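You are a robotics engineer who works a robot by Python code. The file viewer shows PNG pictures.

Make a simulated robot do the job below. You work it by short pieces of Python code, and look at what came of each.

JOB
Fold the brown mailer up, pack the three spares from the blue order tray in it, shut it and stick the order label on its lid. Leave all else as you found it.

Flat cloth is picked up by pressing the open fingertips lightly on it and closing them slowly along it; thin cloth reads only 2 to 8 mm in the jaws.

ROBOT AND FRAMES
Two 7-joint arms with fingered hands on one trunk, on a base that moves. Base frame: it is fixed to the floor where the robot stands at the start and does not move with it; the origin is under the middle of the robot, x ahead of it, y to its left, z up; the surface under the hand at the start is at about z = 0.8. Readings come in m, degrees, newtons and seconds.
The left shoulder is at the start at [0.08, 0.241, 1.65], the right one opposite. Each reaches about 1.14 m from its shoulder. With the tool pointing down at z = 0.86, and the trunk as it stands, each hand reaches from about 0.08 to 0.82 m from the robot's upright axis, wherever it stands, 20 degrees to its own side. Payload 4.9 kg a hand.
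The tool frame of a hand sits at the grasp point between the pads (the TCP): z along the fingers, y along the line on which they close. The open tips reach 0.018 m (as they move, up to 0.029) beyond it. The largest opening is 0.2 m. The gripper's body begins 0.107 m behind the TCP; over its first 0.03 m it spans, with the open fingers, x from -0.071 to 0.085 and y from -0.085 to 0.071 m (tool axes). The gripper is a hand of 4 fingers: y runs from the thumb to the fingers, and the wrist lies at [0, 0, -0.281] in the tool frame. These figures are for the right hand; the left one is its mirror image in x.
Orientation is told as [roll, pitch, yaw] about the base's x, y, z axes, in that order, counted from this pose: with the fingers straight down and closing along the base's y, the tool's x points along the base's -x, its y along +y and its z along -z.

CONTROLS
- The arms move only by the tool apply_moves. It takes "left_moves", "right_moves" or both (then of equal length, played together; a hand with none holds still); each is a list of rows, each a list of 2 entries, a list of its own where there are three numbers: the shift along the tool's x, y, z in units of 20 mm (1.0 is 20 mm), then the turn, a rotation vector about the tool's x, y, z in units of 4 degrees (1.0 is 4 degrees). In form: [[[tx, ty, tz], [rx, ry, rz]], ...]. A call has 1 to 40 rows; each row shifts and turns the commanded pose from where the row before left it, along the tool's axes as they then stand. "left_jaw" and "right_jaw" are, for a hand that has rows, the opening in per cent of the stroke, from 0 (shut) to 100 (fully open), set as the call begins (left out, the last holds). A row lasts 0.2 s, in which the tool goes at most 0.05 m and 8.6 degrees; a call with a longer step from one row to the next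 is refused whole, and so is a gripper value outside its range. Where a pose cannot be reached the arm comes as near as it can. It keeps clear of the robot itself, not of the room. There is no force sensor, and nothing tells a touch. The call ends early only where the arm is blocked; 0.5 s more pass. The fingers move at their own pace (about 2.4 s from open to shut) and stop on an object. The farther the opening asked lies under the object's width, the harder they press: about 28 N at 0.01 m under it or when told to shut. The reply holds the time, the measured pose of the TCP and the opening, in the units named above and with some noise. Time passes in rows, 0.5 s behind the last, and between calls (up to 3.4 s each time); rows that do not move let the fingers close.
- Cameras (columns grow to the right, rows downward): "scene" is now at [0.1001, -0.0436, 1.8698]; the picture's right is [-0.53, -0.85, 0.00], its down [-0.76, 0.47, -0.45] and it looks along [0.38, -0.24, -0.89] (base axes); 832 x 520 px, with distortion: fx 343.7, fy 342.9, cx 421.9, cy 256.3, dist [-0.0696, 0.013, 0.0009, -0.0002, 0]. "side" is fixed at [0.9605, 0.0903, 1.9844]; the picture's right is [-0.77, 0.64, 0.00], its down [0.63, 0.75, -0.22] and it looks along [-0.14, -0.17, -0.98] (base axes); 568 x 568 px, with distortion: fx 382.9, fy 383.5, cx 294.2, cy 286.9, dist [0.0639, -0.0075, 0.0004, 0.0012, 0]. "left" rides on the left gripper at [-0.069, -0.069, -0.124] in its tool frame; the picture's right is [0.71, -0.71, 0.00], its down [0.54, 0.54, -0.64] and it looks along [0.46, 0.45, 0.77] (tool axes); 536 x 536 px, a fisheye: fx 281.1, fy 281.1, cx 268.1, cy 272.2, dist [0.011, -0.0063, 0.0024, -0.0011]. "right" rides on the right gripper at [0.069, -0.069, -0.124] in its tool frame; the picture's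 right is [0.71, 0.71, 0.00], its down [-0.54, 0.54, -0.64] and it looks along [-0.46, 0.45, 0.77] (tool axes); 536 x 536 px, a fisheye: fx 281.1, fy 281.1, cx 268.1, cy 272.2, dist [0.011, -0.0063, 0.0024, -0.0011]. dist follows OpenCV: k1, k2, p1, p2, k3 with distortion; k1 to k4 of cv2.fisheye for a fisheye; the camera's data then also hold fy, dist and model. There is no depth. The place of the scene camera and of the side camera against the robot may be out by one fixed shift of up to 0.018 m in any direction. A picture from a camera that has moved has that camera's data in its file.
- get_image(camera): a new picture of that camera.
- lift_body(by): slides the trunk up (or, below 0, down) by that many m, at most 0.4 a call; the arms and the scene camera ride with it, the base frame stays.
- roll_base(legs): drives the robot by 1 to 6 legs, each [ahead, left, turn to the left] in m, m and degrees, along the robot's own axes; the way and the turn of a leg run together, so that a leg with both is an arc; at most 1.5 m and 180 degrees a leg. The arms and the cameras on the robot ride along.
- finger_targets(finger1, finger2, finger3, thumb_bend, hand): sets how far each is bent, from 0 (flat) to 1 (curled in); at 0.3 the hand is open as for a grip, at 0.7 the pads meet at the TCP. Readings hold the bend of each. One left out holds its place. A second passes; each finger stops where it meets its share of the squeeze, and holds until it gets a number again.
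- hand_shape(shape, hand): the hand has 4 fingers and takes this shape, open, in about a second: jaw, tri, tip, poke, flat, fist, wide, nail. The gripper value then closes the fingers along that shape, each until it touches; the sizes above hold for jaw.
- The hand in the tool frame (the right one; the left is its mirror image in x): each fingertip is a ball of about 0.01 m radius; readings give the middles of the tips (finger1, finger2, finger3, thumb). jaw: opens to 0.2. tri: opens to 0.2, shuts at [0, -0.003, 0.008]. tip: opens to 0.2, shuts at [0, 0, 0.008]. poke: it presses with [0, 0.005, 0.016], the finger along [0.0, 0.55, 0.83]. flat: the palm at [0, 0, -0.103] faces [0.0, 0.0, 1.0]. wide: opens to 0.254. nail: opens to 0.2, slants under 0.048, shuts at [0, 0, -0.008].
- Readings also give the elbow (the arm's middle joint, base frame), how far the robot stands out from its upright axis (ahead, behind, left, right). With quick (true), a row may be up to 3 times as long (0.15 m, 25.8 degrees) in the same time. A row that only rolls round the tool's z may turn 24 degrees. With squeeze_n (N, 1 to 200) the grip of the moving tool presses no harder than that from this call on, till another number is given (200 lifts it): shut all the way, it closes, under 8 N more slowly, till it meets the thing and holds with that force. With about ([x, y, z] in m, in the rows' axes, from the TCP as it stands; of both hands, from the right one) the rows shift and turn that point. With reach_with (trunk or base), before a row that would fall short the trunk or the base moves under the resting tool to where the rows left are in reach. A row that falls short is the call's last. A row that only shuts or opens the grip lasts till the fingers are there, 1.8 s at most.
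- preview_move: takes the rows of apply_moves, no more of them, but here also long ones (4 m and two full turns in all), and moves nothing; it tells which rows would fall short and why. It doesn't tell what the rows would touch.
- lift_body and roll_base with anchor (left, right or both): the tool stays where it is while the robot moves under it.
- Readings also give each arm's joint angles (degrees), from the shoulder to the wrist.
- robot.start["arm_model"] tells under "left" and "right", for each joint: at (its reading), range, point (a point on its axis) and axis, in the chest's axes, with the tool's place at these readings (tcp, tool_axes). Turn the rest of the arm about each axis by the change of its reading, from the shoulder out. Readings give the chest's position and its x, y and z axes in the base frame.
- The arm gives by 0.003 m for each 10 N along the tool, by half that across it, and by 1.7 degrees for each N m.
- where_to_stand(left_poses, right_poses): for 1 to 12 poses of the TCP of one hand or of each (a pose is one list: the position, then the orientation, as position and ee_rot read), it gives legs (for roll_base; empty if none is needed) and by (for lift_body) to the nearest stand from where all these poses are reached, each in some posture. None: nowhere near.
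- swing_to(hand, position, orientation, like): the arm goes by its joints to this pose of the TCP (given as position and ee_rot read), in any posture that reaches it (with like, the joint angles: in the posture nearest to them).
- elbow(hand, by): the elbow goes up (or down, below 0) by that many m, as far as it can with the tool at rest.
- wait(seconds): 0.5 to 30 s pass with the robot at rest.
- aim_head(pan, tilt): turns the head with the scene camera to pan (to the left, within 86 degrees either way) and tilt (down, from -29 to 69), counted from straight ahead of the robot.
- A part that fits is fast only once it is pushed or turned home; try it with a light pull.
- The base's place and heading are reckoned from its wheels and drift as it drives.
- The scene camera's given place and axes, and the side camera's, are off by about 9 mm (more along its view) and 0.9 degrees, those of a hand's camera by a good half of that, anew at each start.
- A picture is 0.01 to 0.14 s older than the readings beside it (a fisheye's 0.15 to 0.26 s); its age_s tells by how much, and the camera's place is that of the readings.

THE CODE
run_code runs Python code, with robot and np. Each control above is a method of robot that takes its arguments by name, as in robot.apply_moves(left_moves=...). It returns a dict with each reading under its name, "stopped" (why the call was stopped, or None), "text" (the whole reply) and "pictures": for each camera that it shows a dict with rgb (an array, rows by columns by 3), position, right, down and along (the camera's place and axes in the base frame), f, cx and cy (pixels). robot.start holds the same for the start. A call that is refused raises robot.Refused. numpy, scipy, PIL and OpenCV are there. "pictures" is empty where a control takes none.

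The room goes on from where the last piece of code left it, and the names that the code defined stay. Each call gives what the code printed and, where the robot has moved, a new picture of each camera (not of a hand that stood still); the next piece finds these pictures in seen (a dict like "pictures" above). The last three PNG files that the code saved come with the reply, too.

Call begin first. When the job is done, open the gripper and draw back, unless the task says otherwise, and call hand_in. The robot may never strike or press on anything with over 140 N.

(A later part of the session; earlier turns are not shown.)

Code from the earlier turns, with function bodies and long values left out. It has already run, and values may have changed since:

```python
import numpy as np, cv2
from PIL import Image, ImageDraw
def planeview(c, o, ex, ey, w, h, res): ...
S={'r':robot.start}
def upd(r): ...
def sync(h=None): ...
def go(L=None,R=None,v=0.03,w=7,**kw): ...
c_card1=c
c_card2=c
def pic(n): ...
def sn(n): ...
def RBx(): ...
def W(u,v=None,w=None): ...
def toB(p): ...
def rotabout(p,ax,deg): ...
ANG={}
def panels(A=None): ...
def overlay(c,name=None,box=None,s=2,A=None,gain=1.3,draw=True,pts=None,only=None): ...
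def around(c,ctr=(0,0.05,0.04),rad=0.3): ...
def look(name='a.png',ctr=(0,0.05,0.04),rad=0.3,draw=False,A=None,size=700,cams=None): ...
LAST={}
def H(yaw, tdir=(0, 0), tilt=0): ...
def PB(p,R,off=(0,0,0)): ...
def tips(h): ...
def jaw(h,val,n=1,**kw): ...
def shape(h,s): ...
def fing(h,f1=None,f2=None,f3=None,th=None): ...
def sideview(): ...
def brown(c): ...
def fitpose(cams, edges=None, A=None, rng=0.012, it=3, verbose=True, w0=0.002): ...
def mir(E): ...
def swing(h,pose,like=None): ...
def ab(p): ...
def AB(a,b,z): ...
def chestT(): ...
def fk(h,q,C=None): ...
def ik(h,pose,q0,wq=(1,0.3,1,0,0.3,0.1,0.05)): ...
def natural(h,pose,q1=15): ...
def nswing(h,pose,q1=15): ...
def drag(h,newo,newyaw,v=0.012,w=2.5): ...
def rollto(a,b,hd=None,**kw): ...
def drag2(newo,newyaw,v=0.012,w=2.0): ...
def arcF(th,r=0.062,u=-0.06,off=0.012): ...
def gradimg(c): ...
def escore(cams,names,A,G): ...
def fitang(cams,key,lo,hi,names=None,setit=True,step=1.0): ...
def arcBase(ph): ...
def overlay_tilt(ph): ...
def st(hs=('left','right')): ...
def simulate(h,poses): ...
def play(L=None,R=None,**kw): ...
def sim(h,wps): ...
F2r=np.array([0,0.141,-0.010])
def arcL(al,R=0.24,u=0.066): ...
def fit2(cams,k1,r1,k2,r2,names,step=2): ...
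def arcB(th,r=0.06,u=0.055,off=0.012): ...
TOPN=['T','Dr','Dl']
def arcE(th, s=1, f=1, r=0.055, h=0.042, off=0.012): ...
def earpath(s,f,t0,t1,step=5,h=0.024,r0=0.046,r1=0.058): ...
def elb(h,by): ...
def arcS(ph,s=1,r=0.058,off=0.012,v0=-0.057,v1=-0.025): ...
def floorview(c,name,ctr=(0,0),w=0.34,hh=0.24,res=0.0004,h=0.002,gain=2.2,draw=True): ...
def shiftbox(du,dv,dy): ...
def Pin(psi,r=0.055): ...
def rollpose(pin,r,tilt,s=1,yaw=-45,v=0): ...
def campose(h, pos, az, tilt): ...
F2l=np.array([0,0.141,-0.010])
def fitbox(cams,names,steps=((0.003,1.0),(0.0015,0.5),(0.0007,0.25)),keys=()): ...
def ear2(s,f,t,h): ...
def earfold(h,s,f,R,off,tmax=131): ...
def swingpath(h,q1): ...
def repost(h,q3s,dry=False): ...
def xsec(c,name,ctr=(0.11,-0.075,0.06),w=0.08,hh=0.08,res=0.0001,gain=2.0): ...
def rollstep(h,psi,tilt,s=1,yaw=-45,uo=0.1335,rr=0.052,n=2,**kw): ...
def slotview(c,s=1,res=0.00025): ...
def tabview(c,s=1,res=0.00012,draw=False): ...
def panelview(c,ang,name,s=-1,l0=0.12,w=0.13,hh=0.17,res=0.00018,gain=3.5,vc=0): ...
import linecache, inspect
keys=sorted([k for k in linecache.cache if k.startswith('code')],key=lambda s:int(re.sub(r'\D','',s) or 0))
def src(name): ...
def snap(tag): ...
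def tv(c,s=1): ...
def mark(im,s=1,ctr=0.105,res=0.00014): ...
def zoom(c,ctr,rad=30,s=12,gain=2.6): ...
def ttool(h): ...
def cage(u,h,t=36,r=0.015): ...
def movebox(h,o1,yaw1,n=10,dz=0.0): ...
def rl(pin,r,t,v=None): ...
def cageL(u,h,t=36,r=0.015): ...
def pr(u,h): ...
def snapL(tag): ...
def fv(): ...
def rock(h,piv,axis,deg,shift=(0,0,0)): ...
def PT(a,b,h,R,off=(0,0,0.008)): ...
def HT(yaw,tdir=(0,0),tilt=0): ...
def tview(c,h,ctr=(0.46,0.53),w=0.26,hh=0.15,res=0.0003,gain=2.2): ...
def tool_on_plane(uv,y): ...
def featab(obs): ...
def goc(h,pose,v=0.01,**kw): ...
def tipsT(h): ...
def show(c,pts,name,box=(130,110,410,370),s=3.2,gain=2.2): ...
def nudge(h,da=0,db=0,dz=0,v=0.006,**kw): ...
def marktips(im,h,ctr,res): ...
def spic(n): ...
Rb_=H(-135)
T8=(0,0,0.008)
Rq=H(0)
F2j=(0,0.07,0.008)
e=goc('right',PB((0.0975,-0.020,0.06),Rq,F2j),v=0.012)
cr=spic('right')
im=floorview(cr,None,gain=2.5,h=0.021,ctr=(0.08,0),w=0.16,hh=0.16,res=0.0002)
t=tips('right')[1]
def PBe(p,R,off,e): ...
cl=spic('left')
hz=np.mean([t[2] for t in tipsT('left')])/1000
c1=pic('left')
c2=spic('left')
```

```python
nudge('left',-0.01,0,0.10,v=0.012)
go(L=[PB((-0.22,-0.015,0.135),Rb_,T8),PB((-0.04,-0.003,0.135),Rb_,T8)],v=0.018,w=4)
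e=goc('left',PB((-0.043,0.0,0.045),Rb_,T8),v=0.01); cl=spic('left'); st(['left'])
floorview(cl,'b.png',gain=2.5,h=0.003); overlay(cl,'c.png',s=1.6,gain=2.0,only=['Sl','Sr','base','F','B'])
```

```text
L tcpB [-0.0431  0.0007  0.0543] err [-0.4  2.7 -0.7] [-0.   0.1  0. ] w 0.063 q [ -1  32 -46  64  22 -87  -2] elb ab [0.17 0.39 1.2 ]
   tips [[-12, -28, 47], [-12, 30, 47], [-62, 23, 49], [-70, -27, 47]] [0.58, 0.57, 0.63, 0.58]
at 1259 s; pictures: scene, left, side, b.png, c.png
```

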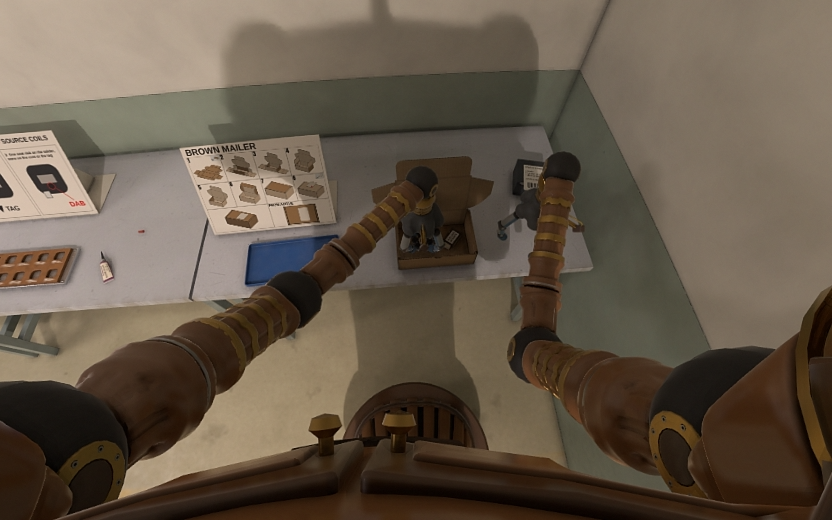

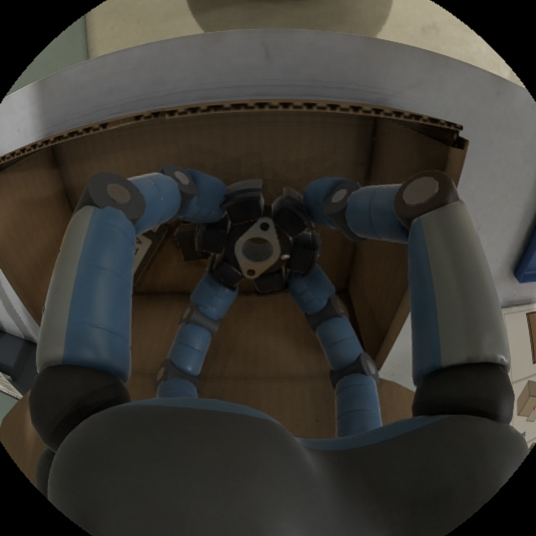

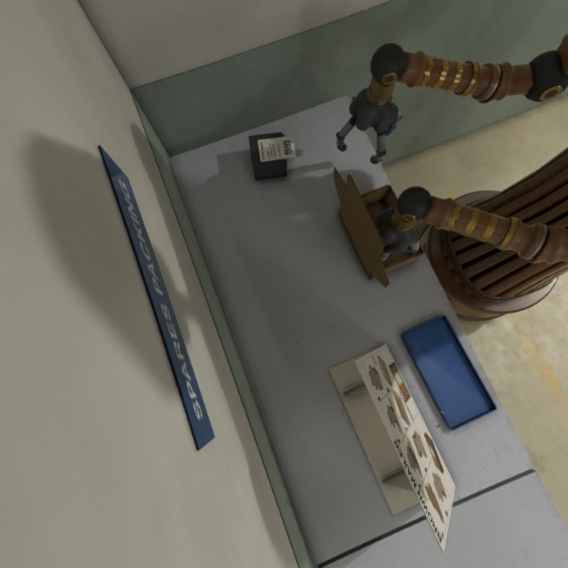

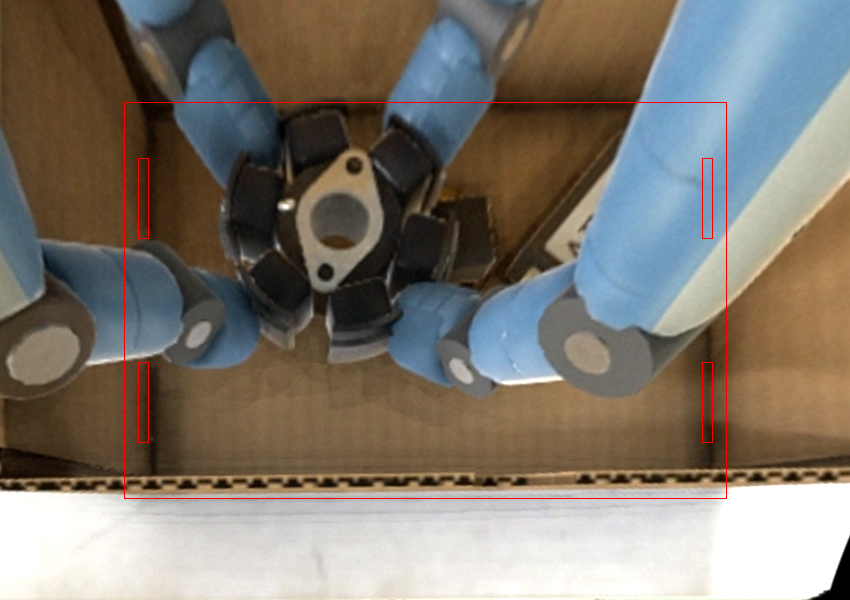

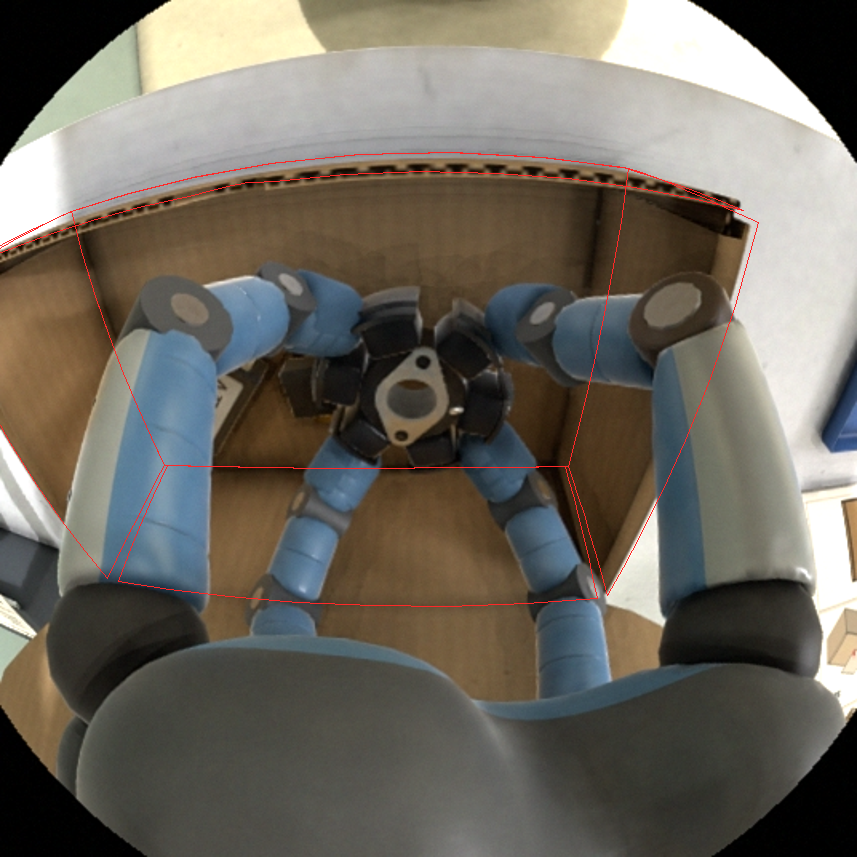

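```python
go(L=[PBe((-0.0425,0.0,0.024),Rb_,T8,e)],v=0.005,tol=0.03); st(['left'])
go(L=[PBe((-0.0425,0.0,0.0155),Rb_,T8,e)],v=0.003,tol=0.03); st(['left'])
jaw('left',40,3,squeeze_n=200); st(['left'])
go(L=[PBe((-0.0415,0.001,0.05),Rb_,T8,e),PB((-0.02,-0.005,0.125),Rb_,T8)],v=0.008); jaw('left',75,2)
cl=spic('left'); floorview(cl,'b.png',gain=2.5,h=0.02)
go(L=[PB((-0.24,-0.06,0.14),Rb_,T8)],v=0.025)
look('a.png',ctr=(0,0,0.08),rad=0.25,draw=False)
# the card's steps once more
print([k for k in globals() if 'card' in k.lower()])
```

```text
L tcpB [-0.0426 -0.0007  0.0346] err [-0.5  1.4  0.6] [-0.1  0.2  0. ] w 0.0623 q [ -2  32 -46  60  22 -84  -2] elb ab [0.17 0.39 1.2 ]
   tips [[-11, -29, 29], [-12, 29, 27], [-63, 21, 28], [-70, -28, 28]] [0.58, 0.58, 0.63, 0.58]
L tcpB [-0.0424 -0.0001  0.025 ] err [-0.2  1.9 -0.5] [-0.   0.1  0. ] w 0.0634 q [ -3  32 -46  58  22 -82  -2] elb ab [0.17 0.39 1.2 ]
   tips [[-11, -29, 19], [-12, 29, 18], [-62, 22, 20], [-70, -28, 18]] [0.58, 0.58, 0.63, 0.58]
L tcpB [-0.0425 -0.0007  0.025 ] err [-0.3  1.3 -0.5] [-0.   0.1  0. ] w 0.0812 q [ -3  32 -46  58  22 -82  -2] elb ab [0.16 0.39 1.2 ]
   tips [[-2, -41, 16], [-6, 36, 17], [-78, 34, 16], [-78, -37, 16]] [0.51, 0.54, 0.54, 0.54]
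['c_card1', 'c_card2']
at 1276 s; pictures: scene, left, side, b.png, a.png
```

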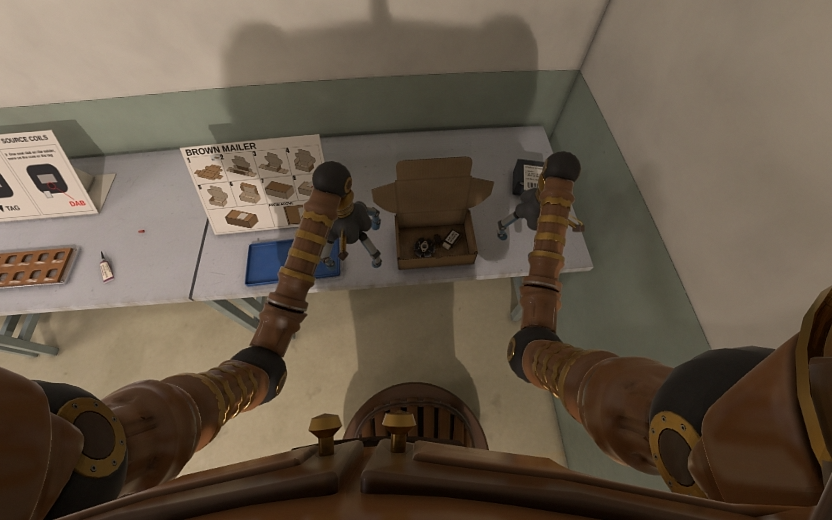

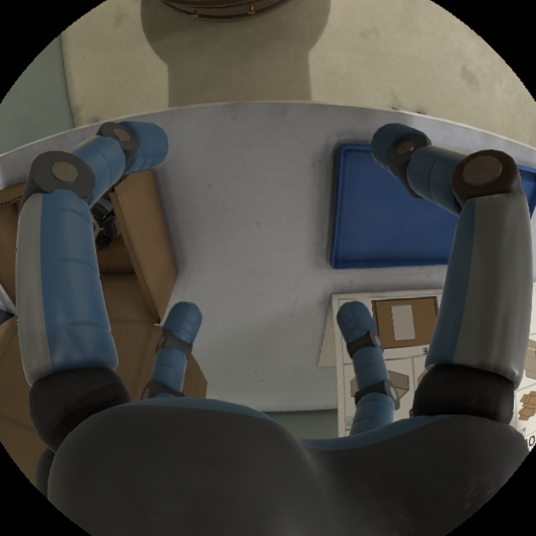

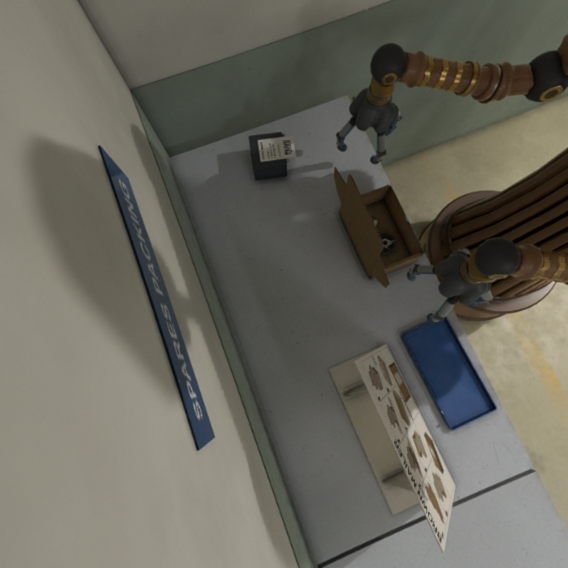

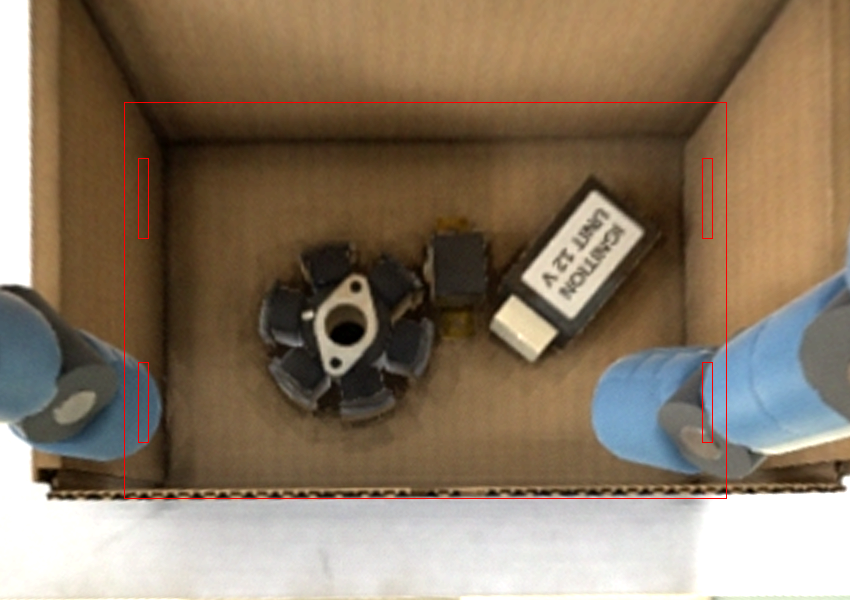

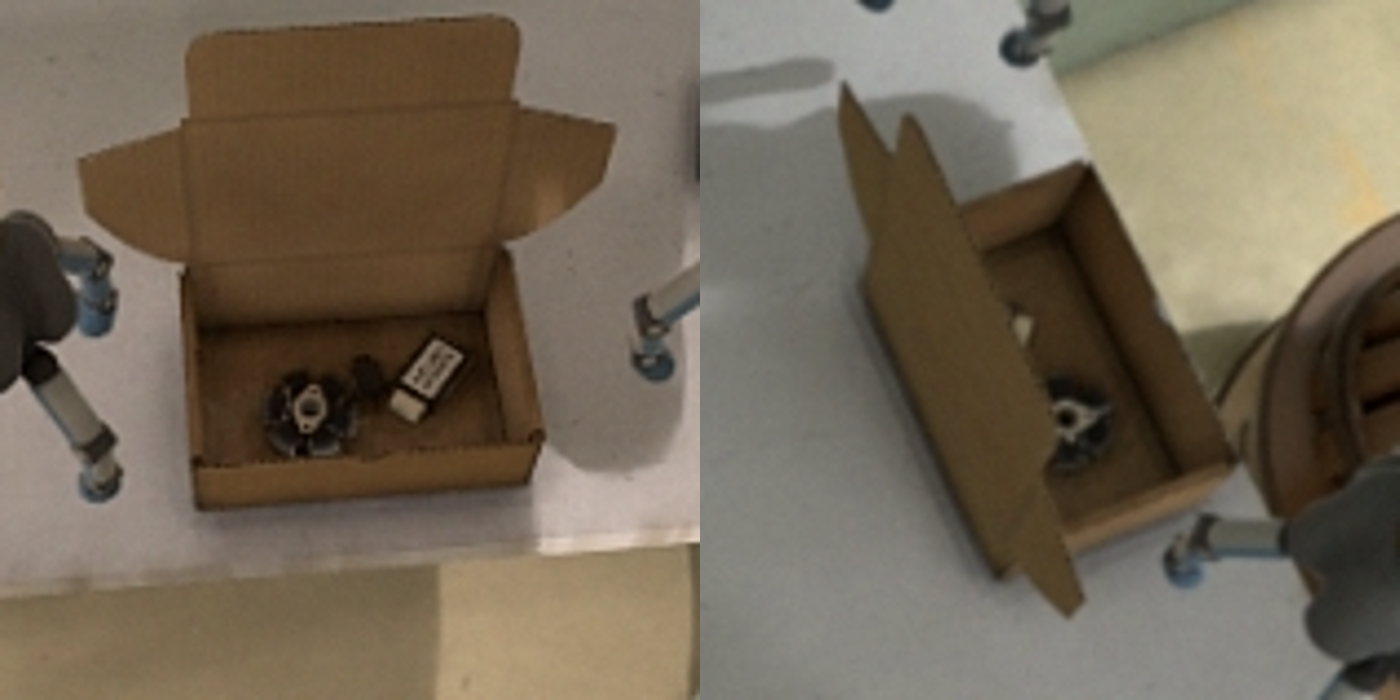

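```python
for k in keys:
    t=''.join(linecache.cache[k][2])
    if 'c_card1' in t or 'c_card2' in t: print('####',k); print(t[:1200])
Image.fromarray(np.hstack([np.clip(c['rgb']*1.5,0,255).astype(np.uint8) for c in (c_card1,c_card2)])).resize((1608,804),Image.LANCZOS).save('c.png')
```

```text
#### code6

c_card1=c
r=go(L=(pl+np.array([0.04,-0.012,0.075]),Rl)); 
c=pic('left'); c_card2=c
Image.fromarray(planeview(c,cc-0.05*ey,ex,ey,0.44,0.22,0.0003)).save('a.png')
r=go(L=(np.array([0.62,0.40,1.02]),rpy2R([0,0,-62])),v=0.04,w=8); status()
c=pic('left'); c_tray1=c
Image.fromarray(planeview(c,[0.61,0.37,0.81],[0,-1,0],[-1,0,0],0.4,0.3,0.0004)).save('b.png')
at 1276 s; pictures: c.png
```

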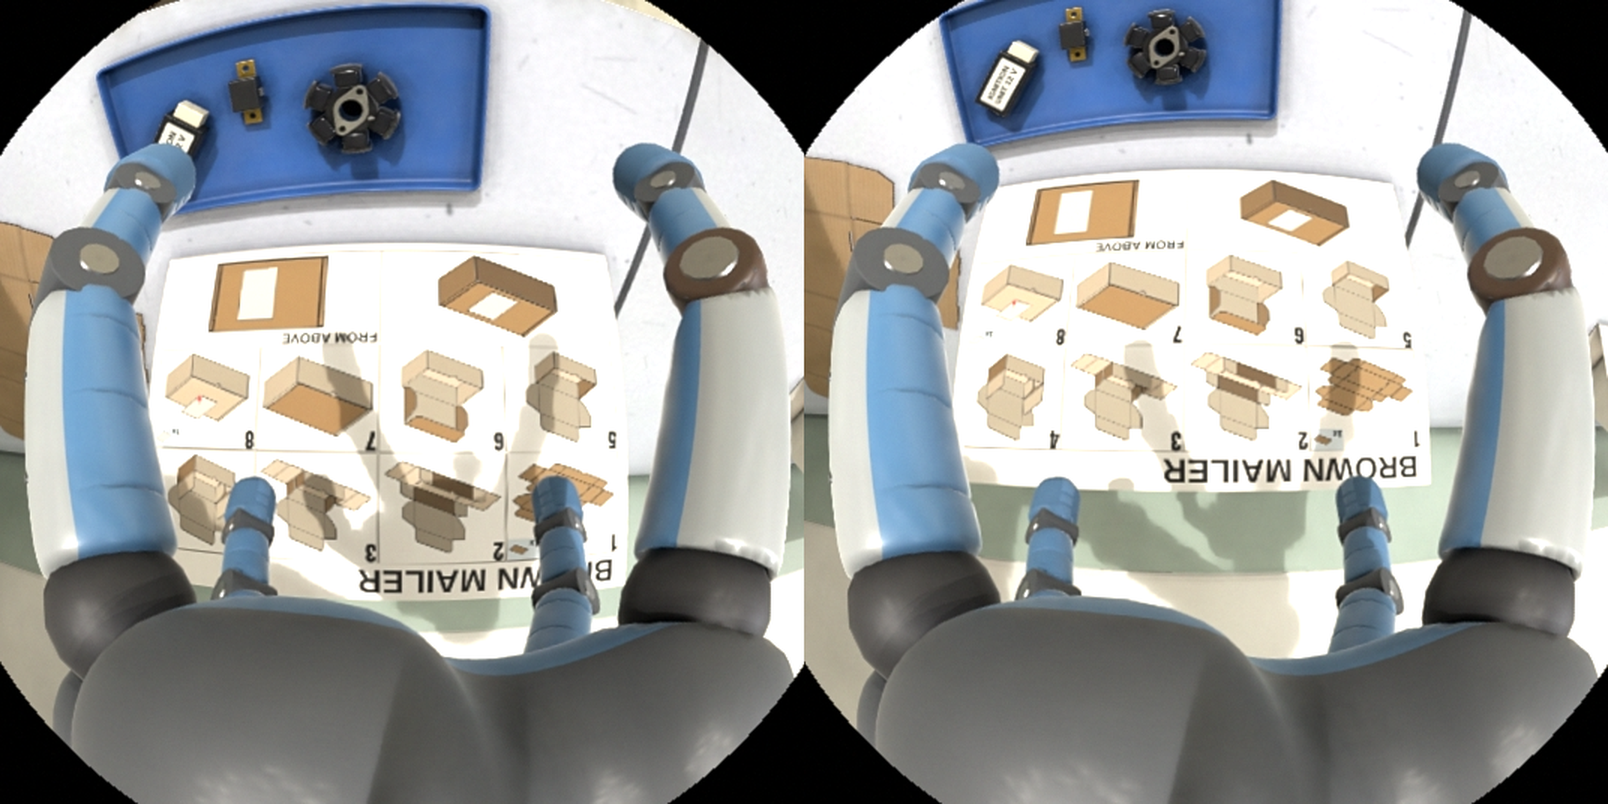

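```python
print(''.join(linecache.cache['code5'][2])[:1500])
p0=AB(0.597,0.406,0.80); p1=AB(0.743,0.401,1.064); eyc=(p0-p1)/np.linalg.norm(p0-p1); exc=-(AB(0,1,0)-AB(0,0,0))
exc=exc-(exc@eyc)*eyc; exc/=np.linalg.norm(exc)
ctr=p0-0.11*exc-0.09*eyc
im=planeview(c_card1,ctr,exc,eyc,0.26,0.20,0.00022); Image.fromarray(np.clip(im*1.25,0,255).astype(np.uint8)).save('a.png')
ctr=p0-0.27*exc-0.09*eyc
im=planeview(c_card2,ctr,exc,eyc,0.26,0.20,0.00022); Image.fromarray(np.clip(im*1.25,0,255).astype(np.uint8)).save('b.png')
```

```text
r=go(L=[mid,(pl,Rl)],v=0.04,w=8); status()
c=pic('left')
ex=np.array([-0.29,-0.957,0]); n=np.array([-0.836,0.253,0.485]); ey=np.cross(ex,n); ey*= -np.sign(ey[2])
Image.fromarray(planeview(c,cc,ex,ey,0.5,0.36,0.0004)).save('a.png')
at 1276 s; pictures: a.png, b.png
```

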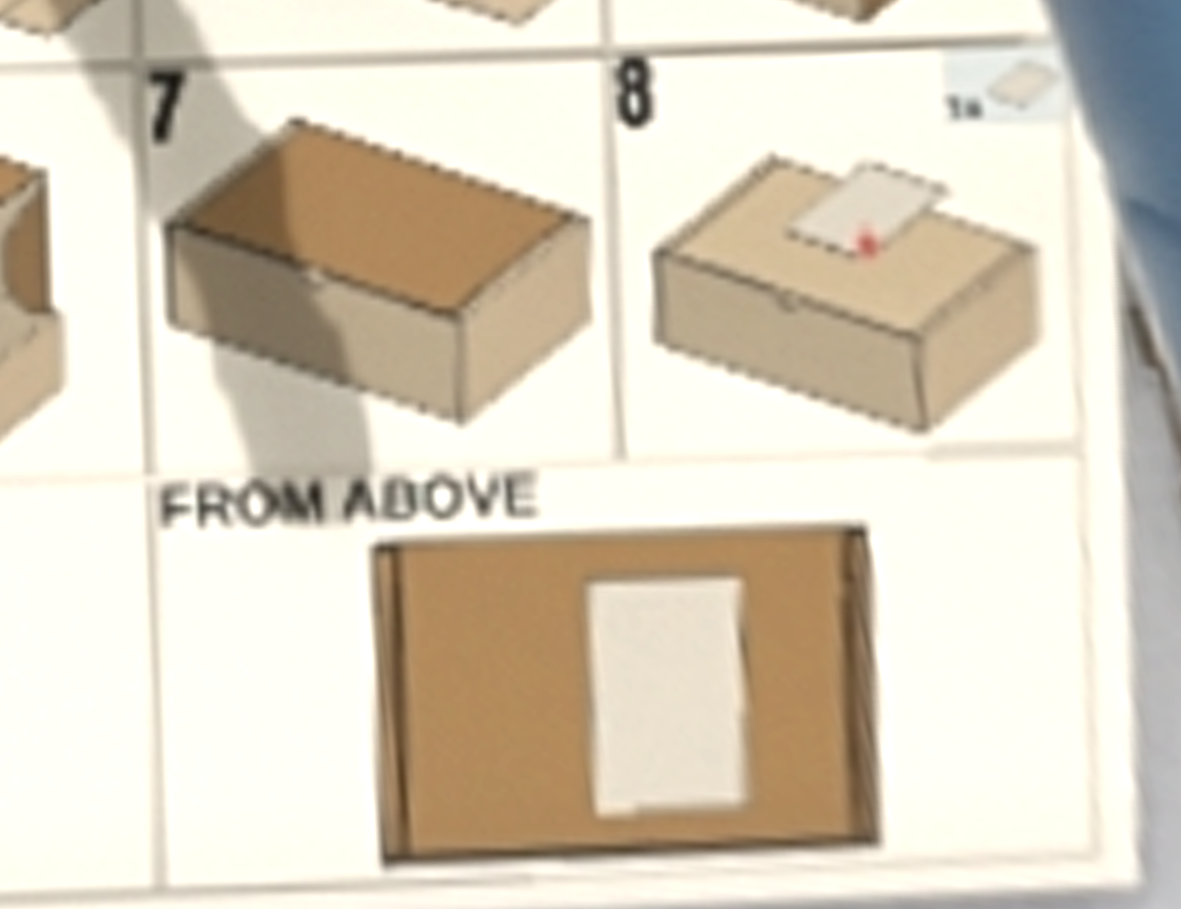

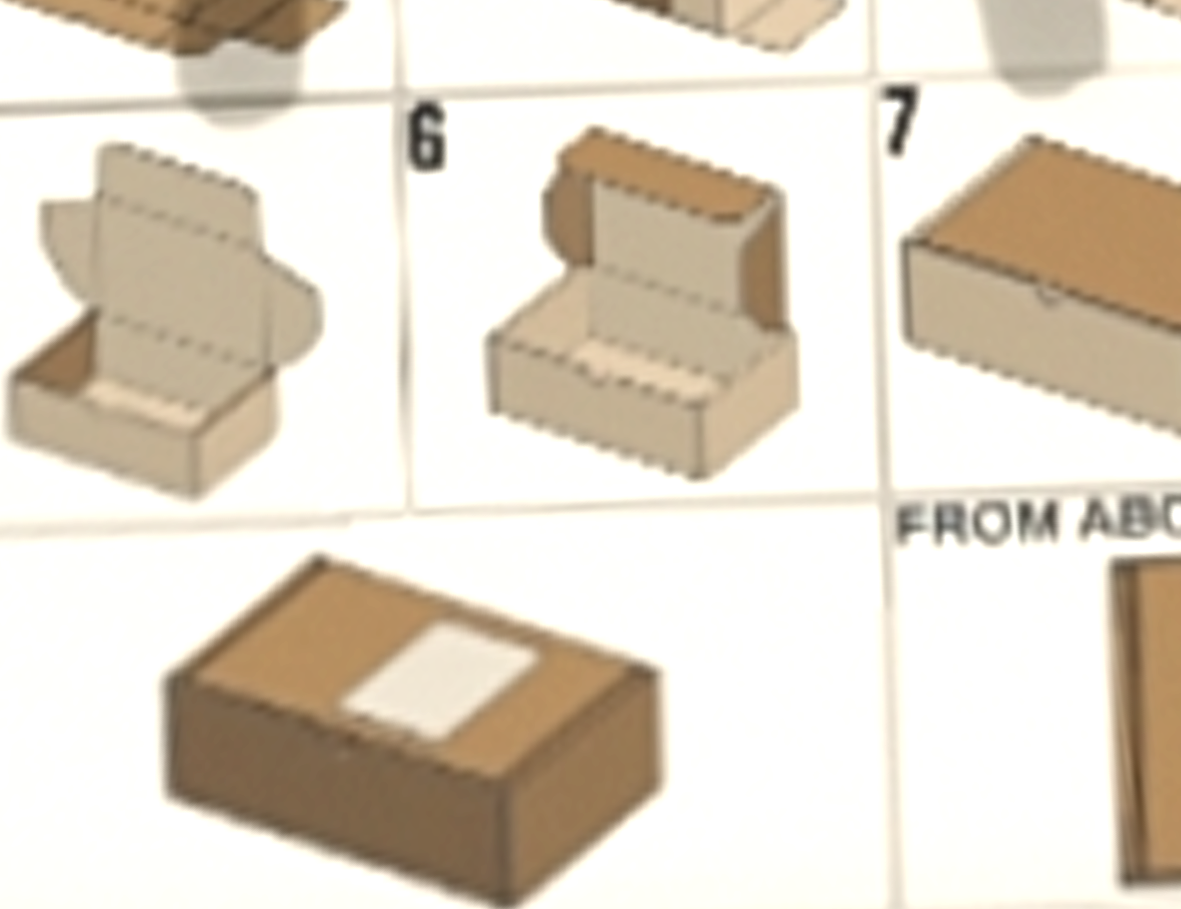

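```python
print(src('natural') if callable(src) else ''); print(src('sim'))
upd(robot.lift_body(by=0.14)); sync(); st(); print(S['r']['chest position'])
cl=spic('left'); cr=pic('right'); look('a.png',ctr=(0,0.05,0.15),rad=0.27,draw=True); cs=[LAST['scene'],LAST['side']]
fitang(cs,'B',76,100,TOPN,step=0.5)
def hinge(B=None):
    B=np.radians(ANG['B'] if B is None else B); return np.array([0,0.079+0.081*np.cos(B),0.081*np.sin(B)])
def ES(phi): f=np.radians(phi); return np.array([0,-np.cos(f),np.sin(f)])
def ED(phi): f=np.radians(phi); return np.array([0,-np.sin(f),-np.cos(f)])
def lidp(u,s,d,phi,B=None): return hinge(B)+np.array([u,0,0])+s*ES(phi)+d*ED(phi)
def flaptip(side,s,d,D,phi,B=None,off=0.012,hw=0.111):
    t=np.radians(D); return lidp(side*(hw+d*np.cos(t)+off*np.sin(t)),s,d*np.sin(t)-off*np.cos(t),phi,B)
def tucktip(u,l,T,phi,B=None,off=0.0):
    t=np.radians(T); return lidp(u,0.15+l*np.cos(t)+off*np.sin(t),l*np.sin(t)-off*np.cos(t),phi,B)
ph=180-ANG['B']
for h,po in (('left',PB(lidp(-0.03,0.135,0,ph),H(-135),T8)),('right',PB(lidp(0.03,0.135,0,ph),H(-45),T8)),('right',PB(lidp(0.03,0.26,0,ph),H(-45),T8)),('right',PB(tucktip(0.03,0.05,100,ph),H(-45,(0,1),88),T8)),
             ('right',PB(flaptip(1,0.095,0.055,0,ph),H(0),F2r)),('right',PB(flaptip(1,0.095,0.055,100,ph),H(0),F2r)),('right',PB(flaptip(1,0.118,0.035,95,36,90),H(0),F2r)),
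             ('left',PB(flaptip(-1,0.095,0.055,0,ph),H(-180),F2l)),('left',PB(flaptip(-1,0.118,0.035,95,36,90),H(-180),F2l)),('left',PB(tucktip(-0.02,0.045,105,26,90,0.012),H(-120),F2l))):
    q,e=natural(h,po); pts=fk(h,q)[2]; print(h,np.round(toB(po[0]),3),np.round(q),round(e,2),'elb',np.round(ab(pts[3]),2),'wr',np.round(ab(pts[5]),2))
```

```text
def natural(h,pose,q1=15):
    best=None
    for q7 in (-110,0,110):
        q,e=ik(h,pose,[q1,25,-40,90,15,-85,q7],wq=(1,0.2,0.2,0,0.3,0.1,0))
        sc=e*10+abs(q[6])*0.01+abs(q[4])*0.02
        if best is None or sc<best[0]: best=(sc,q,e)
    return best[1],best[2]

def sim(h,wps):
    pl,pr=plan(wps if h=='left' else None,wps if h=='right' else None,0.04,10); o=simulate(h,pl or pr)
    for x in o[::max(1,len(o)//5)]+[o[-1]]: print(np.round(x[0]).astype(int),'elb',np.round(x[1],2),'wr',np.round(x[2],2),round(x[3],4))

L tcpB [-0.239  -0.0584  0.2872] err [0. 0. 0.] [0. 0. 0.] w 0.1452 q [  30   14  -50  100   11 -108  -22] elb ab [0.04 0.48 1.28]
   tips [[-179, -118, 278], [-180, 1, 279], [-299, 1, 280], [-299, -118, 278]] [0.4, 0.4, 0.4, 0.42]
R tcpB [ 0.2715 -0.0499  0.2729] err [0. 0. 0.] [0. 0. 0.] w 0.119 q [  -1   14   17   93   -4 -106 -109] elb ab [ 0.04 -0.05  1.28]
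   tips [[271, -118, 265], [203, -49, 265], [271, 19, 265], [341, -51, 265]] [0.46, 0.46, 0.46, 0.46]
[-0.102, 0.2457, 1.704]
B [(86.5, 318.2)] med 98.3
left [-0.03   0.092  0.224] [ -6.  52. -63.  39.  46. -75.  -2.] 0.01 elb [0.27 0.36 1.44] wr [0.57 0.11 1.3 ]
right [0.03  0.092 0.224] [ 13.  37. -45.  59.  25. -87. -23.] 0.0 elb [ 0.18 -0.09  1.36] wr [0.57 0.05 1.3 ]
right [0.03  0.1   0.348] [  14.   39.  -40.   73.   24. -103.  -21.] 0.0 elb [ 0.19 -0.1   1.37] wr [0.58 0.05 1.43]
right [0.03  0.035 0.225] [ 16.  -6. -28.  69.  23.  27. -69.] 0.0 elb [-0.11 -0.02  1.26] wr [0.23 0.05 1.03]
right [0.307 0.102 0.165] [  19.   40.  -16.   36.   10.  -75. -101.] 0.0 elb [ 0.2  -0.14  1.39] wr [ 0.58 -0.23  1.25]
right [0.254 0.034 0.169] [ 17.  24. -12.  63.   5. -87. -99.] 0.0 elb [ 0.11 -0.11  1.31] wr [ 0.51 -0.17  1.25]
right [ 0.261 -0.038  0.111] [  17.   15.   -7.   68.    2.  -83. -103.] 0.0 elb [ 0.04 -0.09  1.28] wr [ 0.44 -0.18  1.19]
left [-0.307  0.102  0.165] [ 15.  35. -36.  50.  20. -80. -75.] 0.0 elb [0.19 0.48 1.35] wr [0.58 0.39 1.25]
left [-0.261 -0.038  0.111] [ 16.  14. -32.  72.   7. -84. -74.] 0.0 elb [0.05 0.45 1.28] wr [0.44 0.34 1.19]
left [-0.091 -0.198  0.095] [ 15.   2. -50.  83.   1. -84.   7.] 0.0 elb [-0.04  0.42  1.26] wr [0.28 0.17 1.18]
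at 1278 s; pictures: scene, right, left, side, a.png
```

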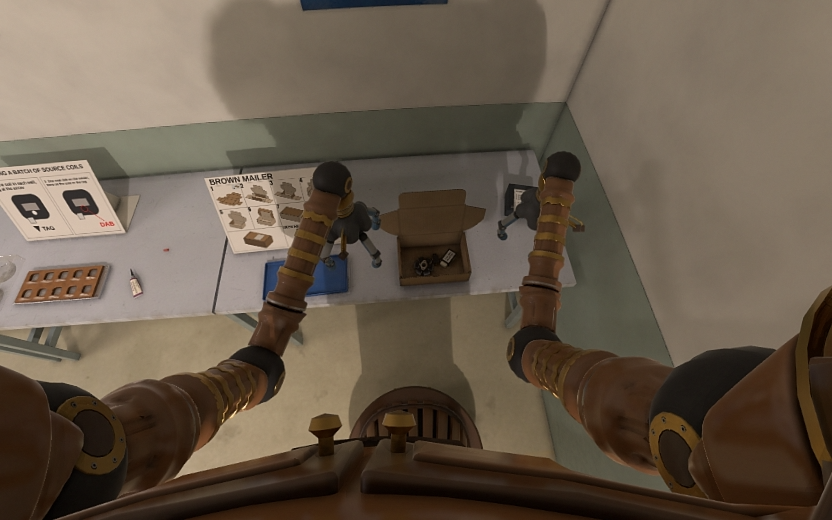

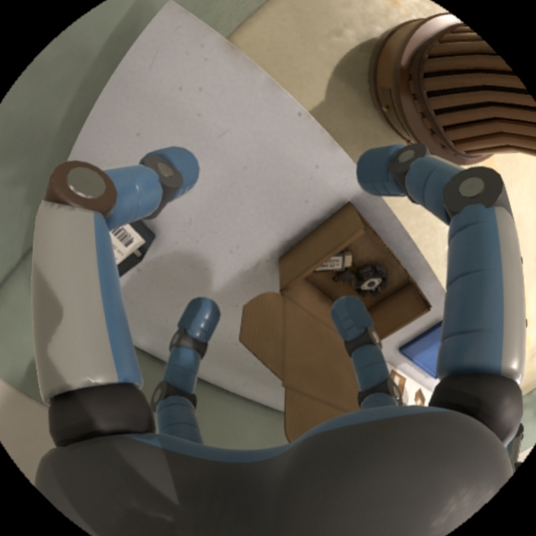

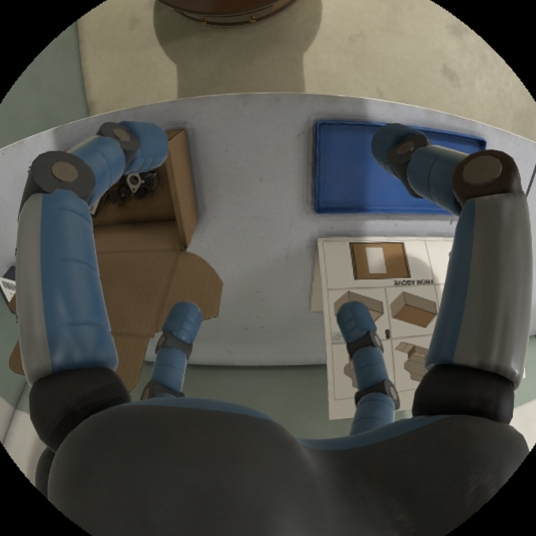

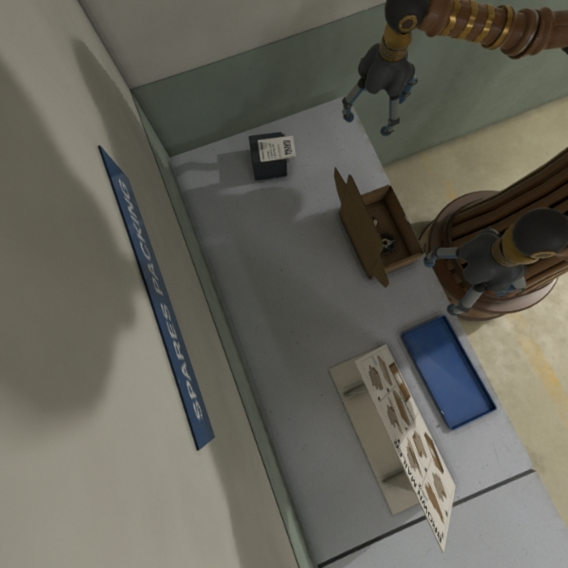

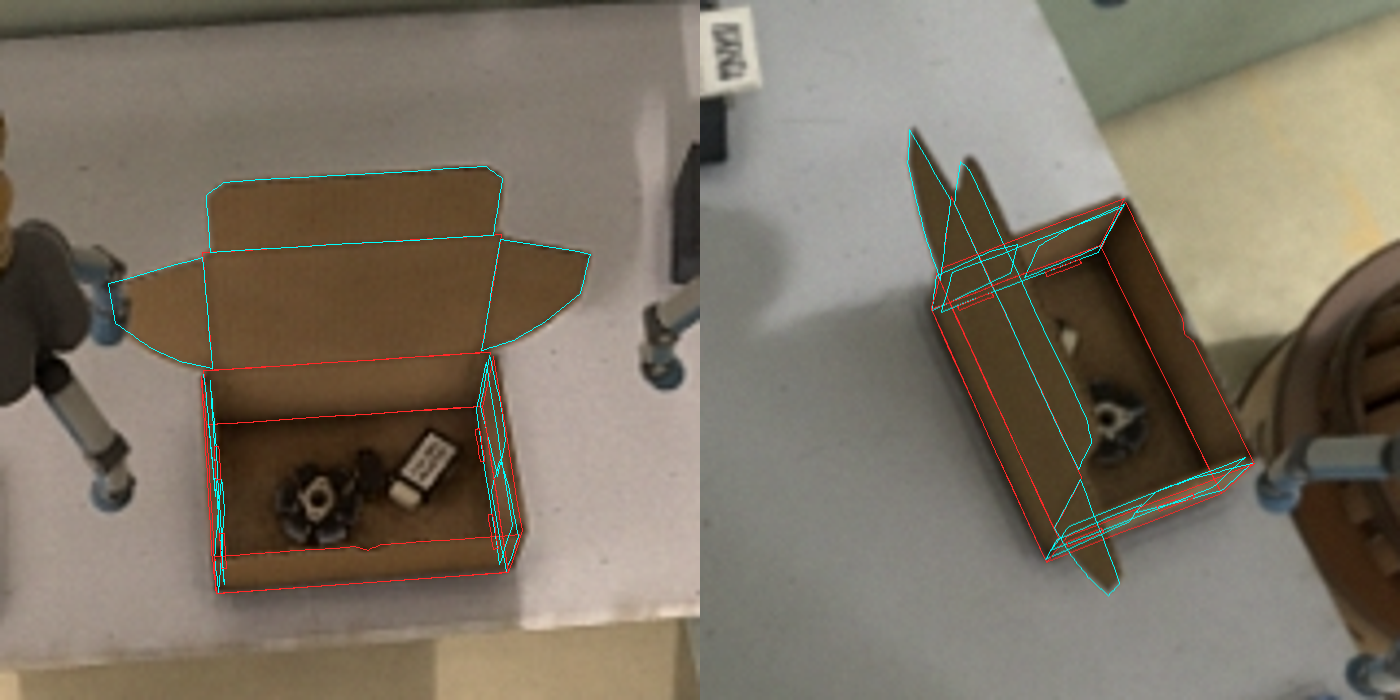

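```python
go(L=[PB((-0.26,0.0,0.29),H(-135),T8)],R=[PB((0.30,-0.01,0.22),H(0),T8)],v=0.025,left_jaw=24)
rollto(-0.145,0.20,anchor='both')
shape('right','fist'); fing('right',f2=0); upd(robot.wait(seconds=1)); fing('right',f2=0); print(S['r']['right_fingertips'],S['r']['right_bend'])
look('a.png',ctr=(0,0.05,0.15),rad=0.27,draw=True); cs=[LAST['scene'],LAST['side']]
fitang(cs,'B',76,100,TOPN,step=0.5); ph=180-ANG['B']
Rpn=H(-135,(0,-1),ph-90)
sim('left',[PB((-0.2,0.07,0.345),Rpn,T8),PB(lidp(-0.03,0.26,0,ph),Rpn,T8),PB(lidp(-0.03,0.138,0,ph),Rpn,T8)])
go(L=[PB((-0.2,0.07,0.345),Rpn,T8),PB(lidp(-0.03,0.26,0,ph),Rpn,T8)],v=0.025)
cl=spic('left'); st(); overlay(cl,'b.png',s=1.6,gain=2.0,only=['T','L','B','Dl','Dr'])
```

```text
base None [-0.0737, 0.2362, -20.2] [-0.14273014  0.20211442]
[[-0.0147, 0.0033, -0.094], [0.0003, 0.1386, -0.0108], [0.0166, -0.0013, -0.0576], [0.0003, 0.0042, -0.0838]] [1.0, 0.08, 0.99, 1.0]
B [(86.5, 338.7), (97.0, 73.4)] med 101.3
[  26   22  -46   94   18 -110  -19] elb [0.14 0.49 1.3 ] wr [0.51 0.32 1.4 ] 0.0
[  17   32  -44   85   25 -111  -13] elb [0.21 0.48 1.34] wr [0.57 0.28 1.43] 0.0
[   9   36  -43   78   27 -108   -8] elb [0.24 0.45 1.36] wr [0.58 0.21 1.43] 0.0
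[   0   41  -42   70   29 -104   -4] elb [0.27 0.4  1.39] wr [0.59 0.15 1.43] 0.0
[ -4  43 -41  61  29 -98  -3] elb [0.27 0.38 1.4 ] wr [0.59 0.11 1.4 ] 0.0
[ -6  42 -42  54  29 -91  -5] elb [0.26 0.37 1.39] wr [0.59 0.11 1.34] 0.0
[ -8  42 -42  49  29 -86  -6] elb [0.26 0.36 1.39] wr [0.59 0.11 1.31] 0.0
L tcpB [-0.0321  0.0999  0.3497] err [-2.1 -0.4  1.4] [0.  0.1 0.1] w 0.049 q [  -4   43  -41   66   29 -102   -2] elb ab [0.27 0.38 1.4 ]
   tips [[-9, 76, 343], [-8, 123, 339], [-57, 124, 340], [-56, 75, 343]] [0.61, 0.61, 0.61, 0.6]
R tcpB [ 0.2994 -0.0109  0.2281] err [ 1.8 -2.2 -0.6] [-0.   0.1 -0. ] w 0.0039 q [   2   14   18   87   -4 -100 -112] elb ab [ 0.08 -0.06  1.28]
   tips [[297, 6, 322], [160, -11, 239], [301, -27, 286], [296, -11, 311]] [1.0, 0.0, 1.0, 1.0]
at 1292 s; pictures: scene, right, left, side, a.png, b.png
```

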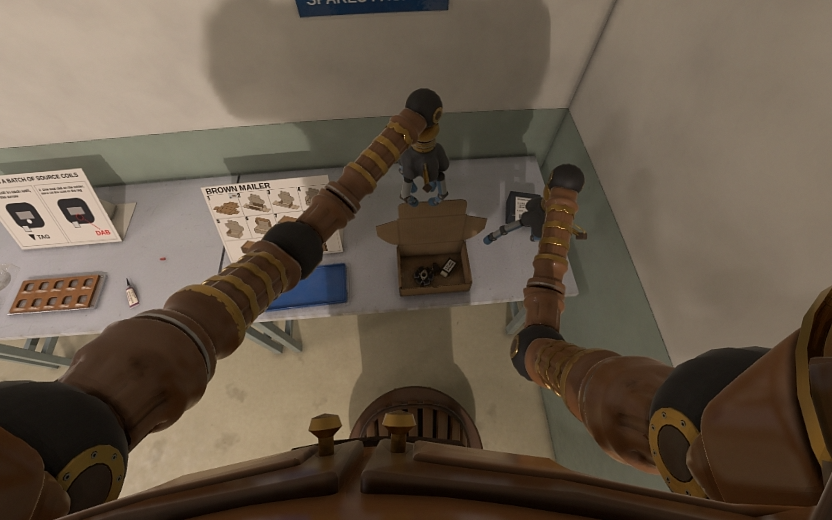

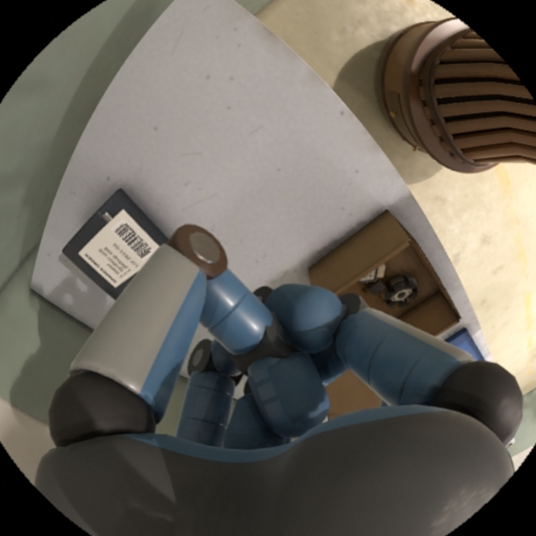

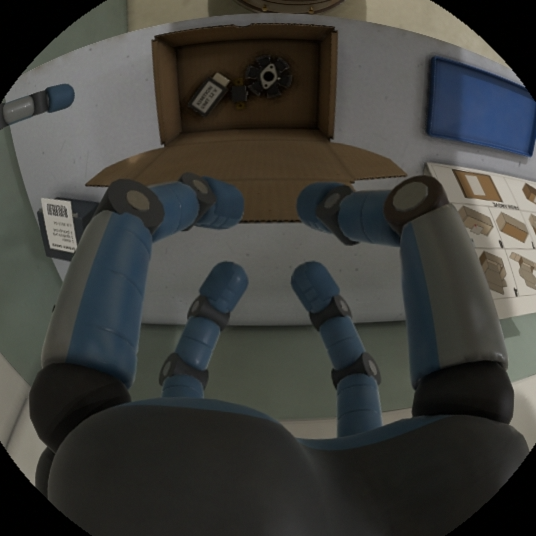

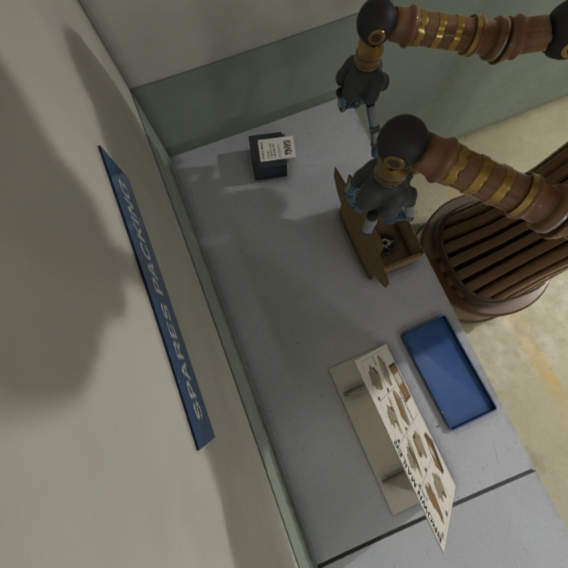

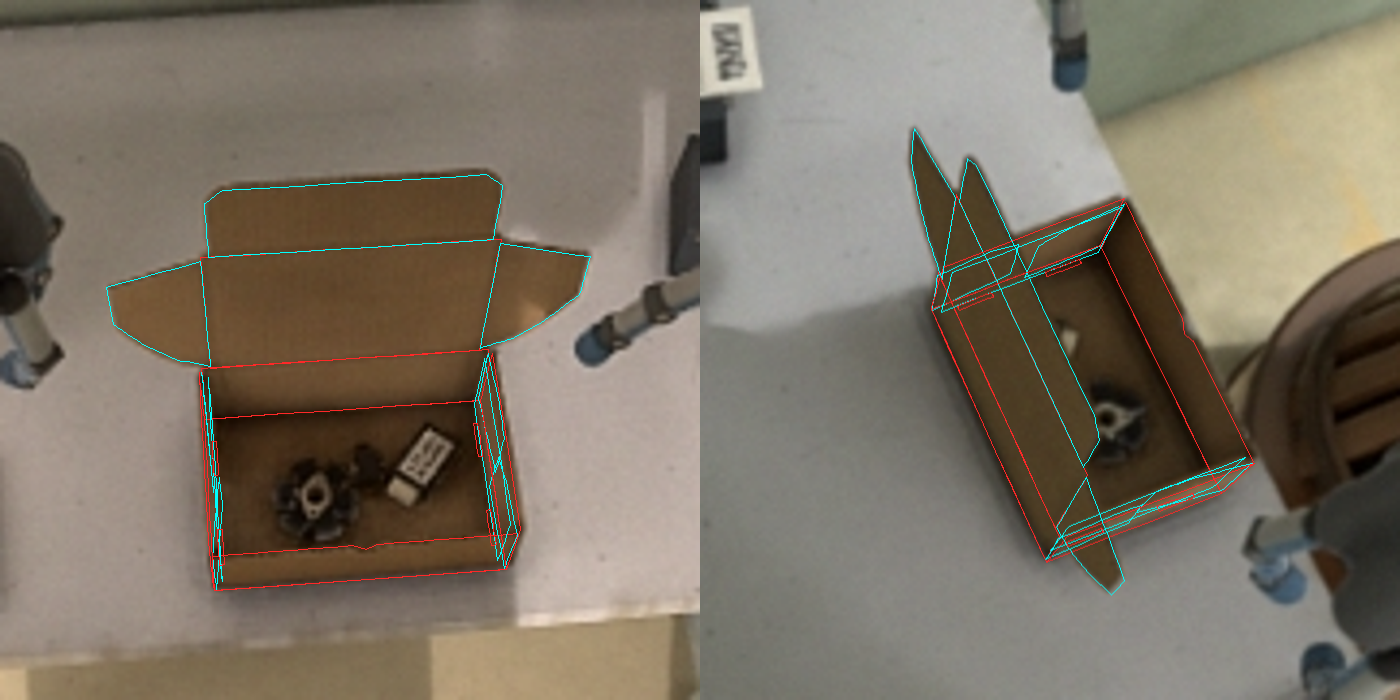

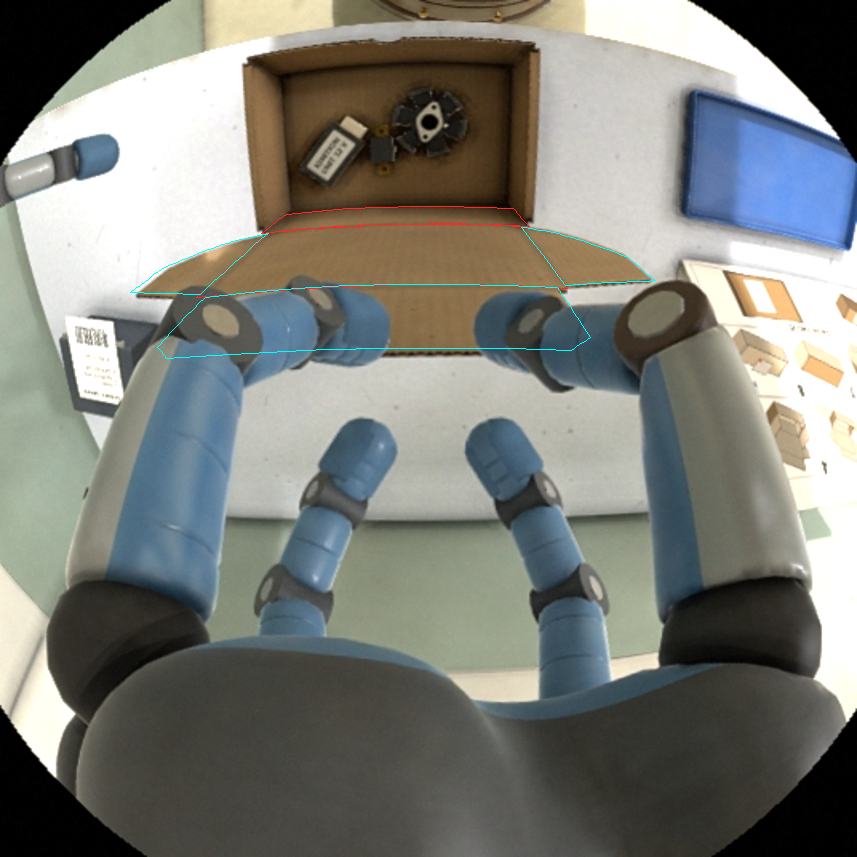

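```python
go(L=[PB(lidp(-0.03,0.137,0,ph),Rpn,T8)],v=0.015); jaw('left',0,4,squeeze_n=12); st(['left'])
R0=H(0); F2r=(0,0.1395,-0.0105)
go(R=[PB((0.215,0.0,0.19),R0,F2r),PB((0.215,0.125,0.175),R0,F2r),PB(flaptip(1,0.095,0.055,-14,ph),R0,F2r)],v=0.02); st(['right'])
play(R=[PB(flaptip(1,0.095,0.055,D,ph),R0,F2r) for D in range(-7,50,7)],tol=0.03); c1=spic('left'); st()
play(R=[PB(flaptip(1,0.095,0.055,D,ph),R0,F2r) for D in list(range(56,99,7))+[101]],tol=0.03); c2=spic('left'); st()
ANG['Dr']=101
look('a.png',ctr=(0,0.05,0.15),rad=0.27,draw=True)
Image.fromarray(np.hstack([overlay(c1,None,s=1.4,gain=2.0,A={'Dr':49},only=['Dr','L','Sr','base']),overlay(c2,None,s=1.4,gain=2.0,only=['Dr','L','Sr','base'])])).save('b.png')
```

```text
L tcpB [-0.0304  0.0909  0.2263] err [-0.4 -1.9  0.7] [ 0.1 -0.   0.1] w 0.0074 q [ -8  41 -41  50  27 -87  -6] elb ab [0.26 0.36 1.39]
   tips [[-23, 81, 219], [-23, 98, 219], [-38, 98, 217], [-39, 82, 221]] [0.7, 0.69, 0.7, 0.68]
STOPPED None
L tcpB [-0.0302  0.091   0.2262] err [-0.2 -1.8  0.6] [  0.1  -0.9 -18.2] w 0.0073 q [ -7  41 -41  50  27 -87  -6] elb ab [0.26 0.36 1.39]
   tips [[-26, 79, 219], [-20, 96, 219], [-34, 101, 218], [-42, 85, 220]] [0.7, 0.69, 0.7, 0.68]
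R tcpB [0.3012 0.1127 0.166 ] err [ 0.2 -2.   2.4] [  0.1   0.1 -18.2] w 0.0041 q [   5   33   16   50   -8  -82 -109] elb ab [ 0.2  -0.09  1.35]
   tips [[304, 129, 260], [168, 156, 177], [297, 96, 224], [298, 114, 249]] [1.0, 0.0, 1.0, 1.0]
Traceback (most recent call last):
  File "code203", line 3, in <module>
    go(R=[PB((0.215,0.0,0.19),R0,F2r),PB((0.215,0.125,0.175),R0,F2r),PB(flaptip(1,0.095,0.055,-14,ph),R0,F2r)],v=0.02); st(['right'])
    ~~^^^^^^^^^^^^^^^^^^^^^^^^^^^^^^^^^^^^^^^^^^^^^^^^^^^^^^^^^^^^^^^^^^^^^^^^^^^^^^^^^^^^^^^^^^^^^^^^^^^^^^^^^^^^^^^^
RuntimeError: stopped
at 1302 s; pictures: scene, right, left, side
```

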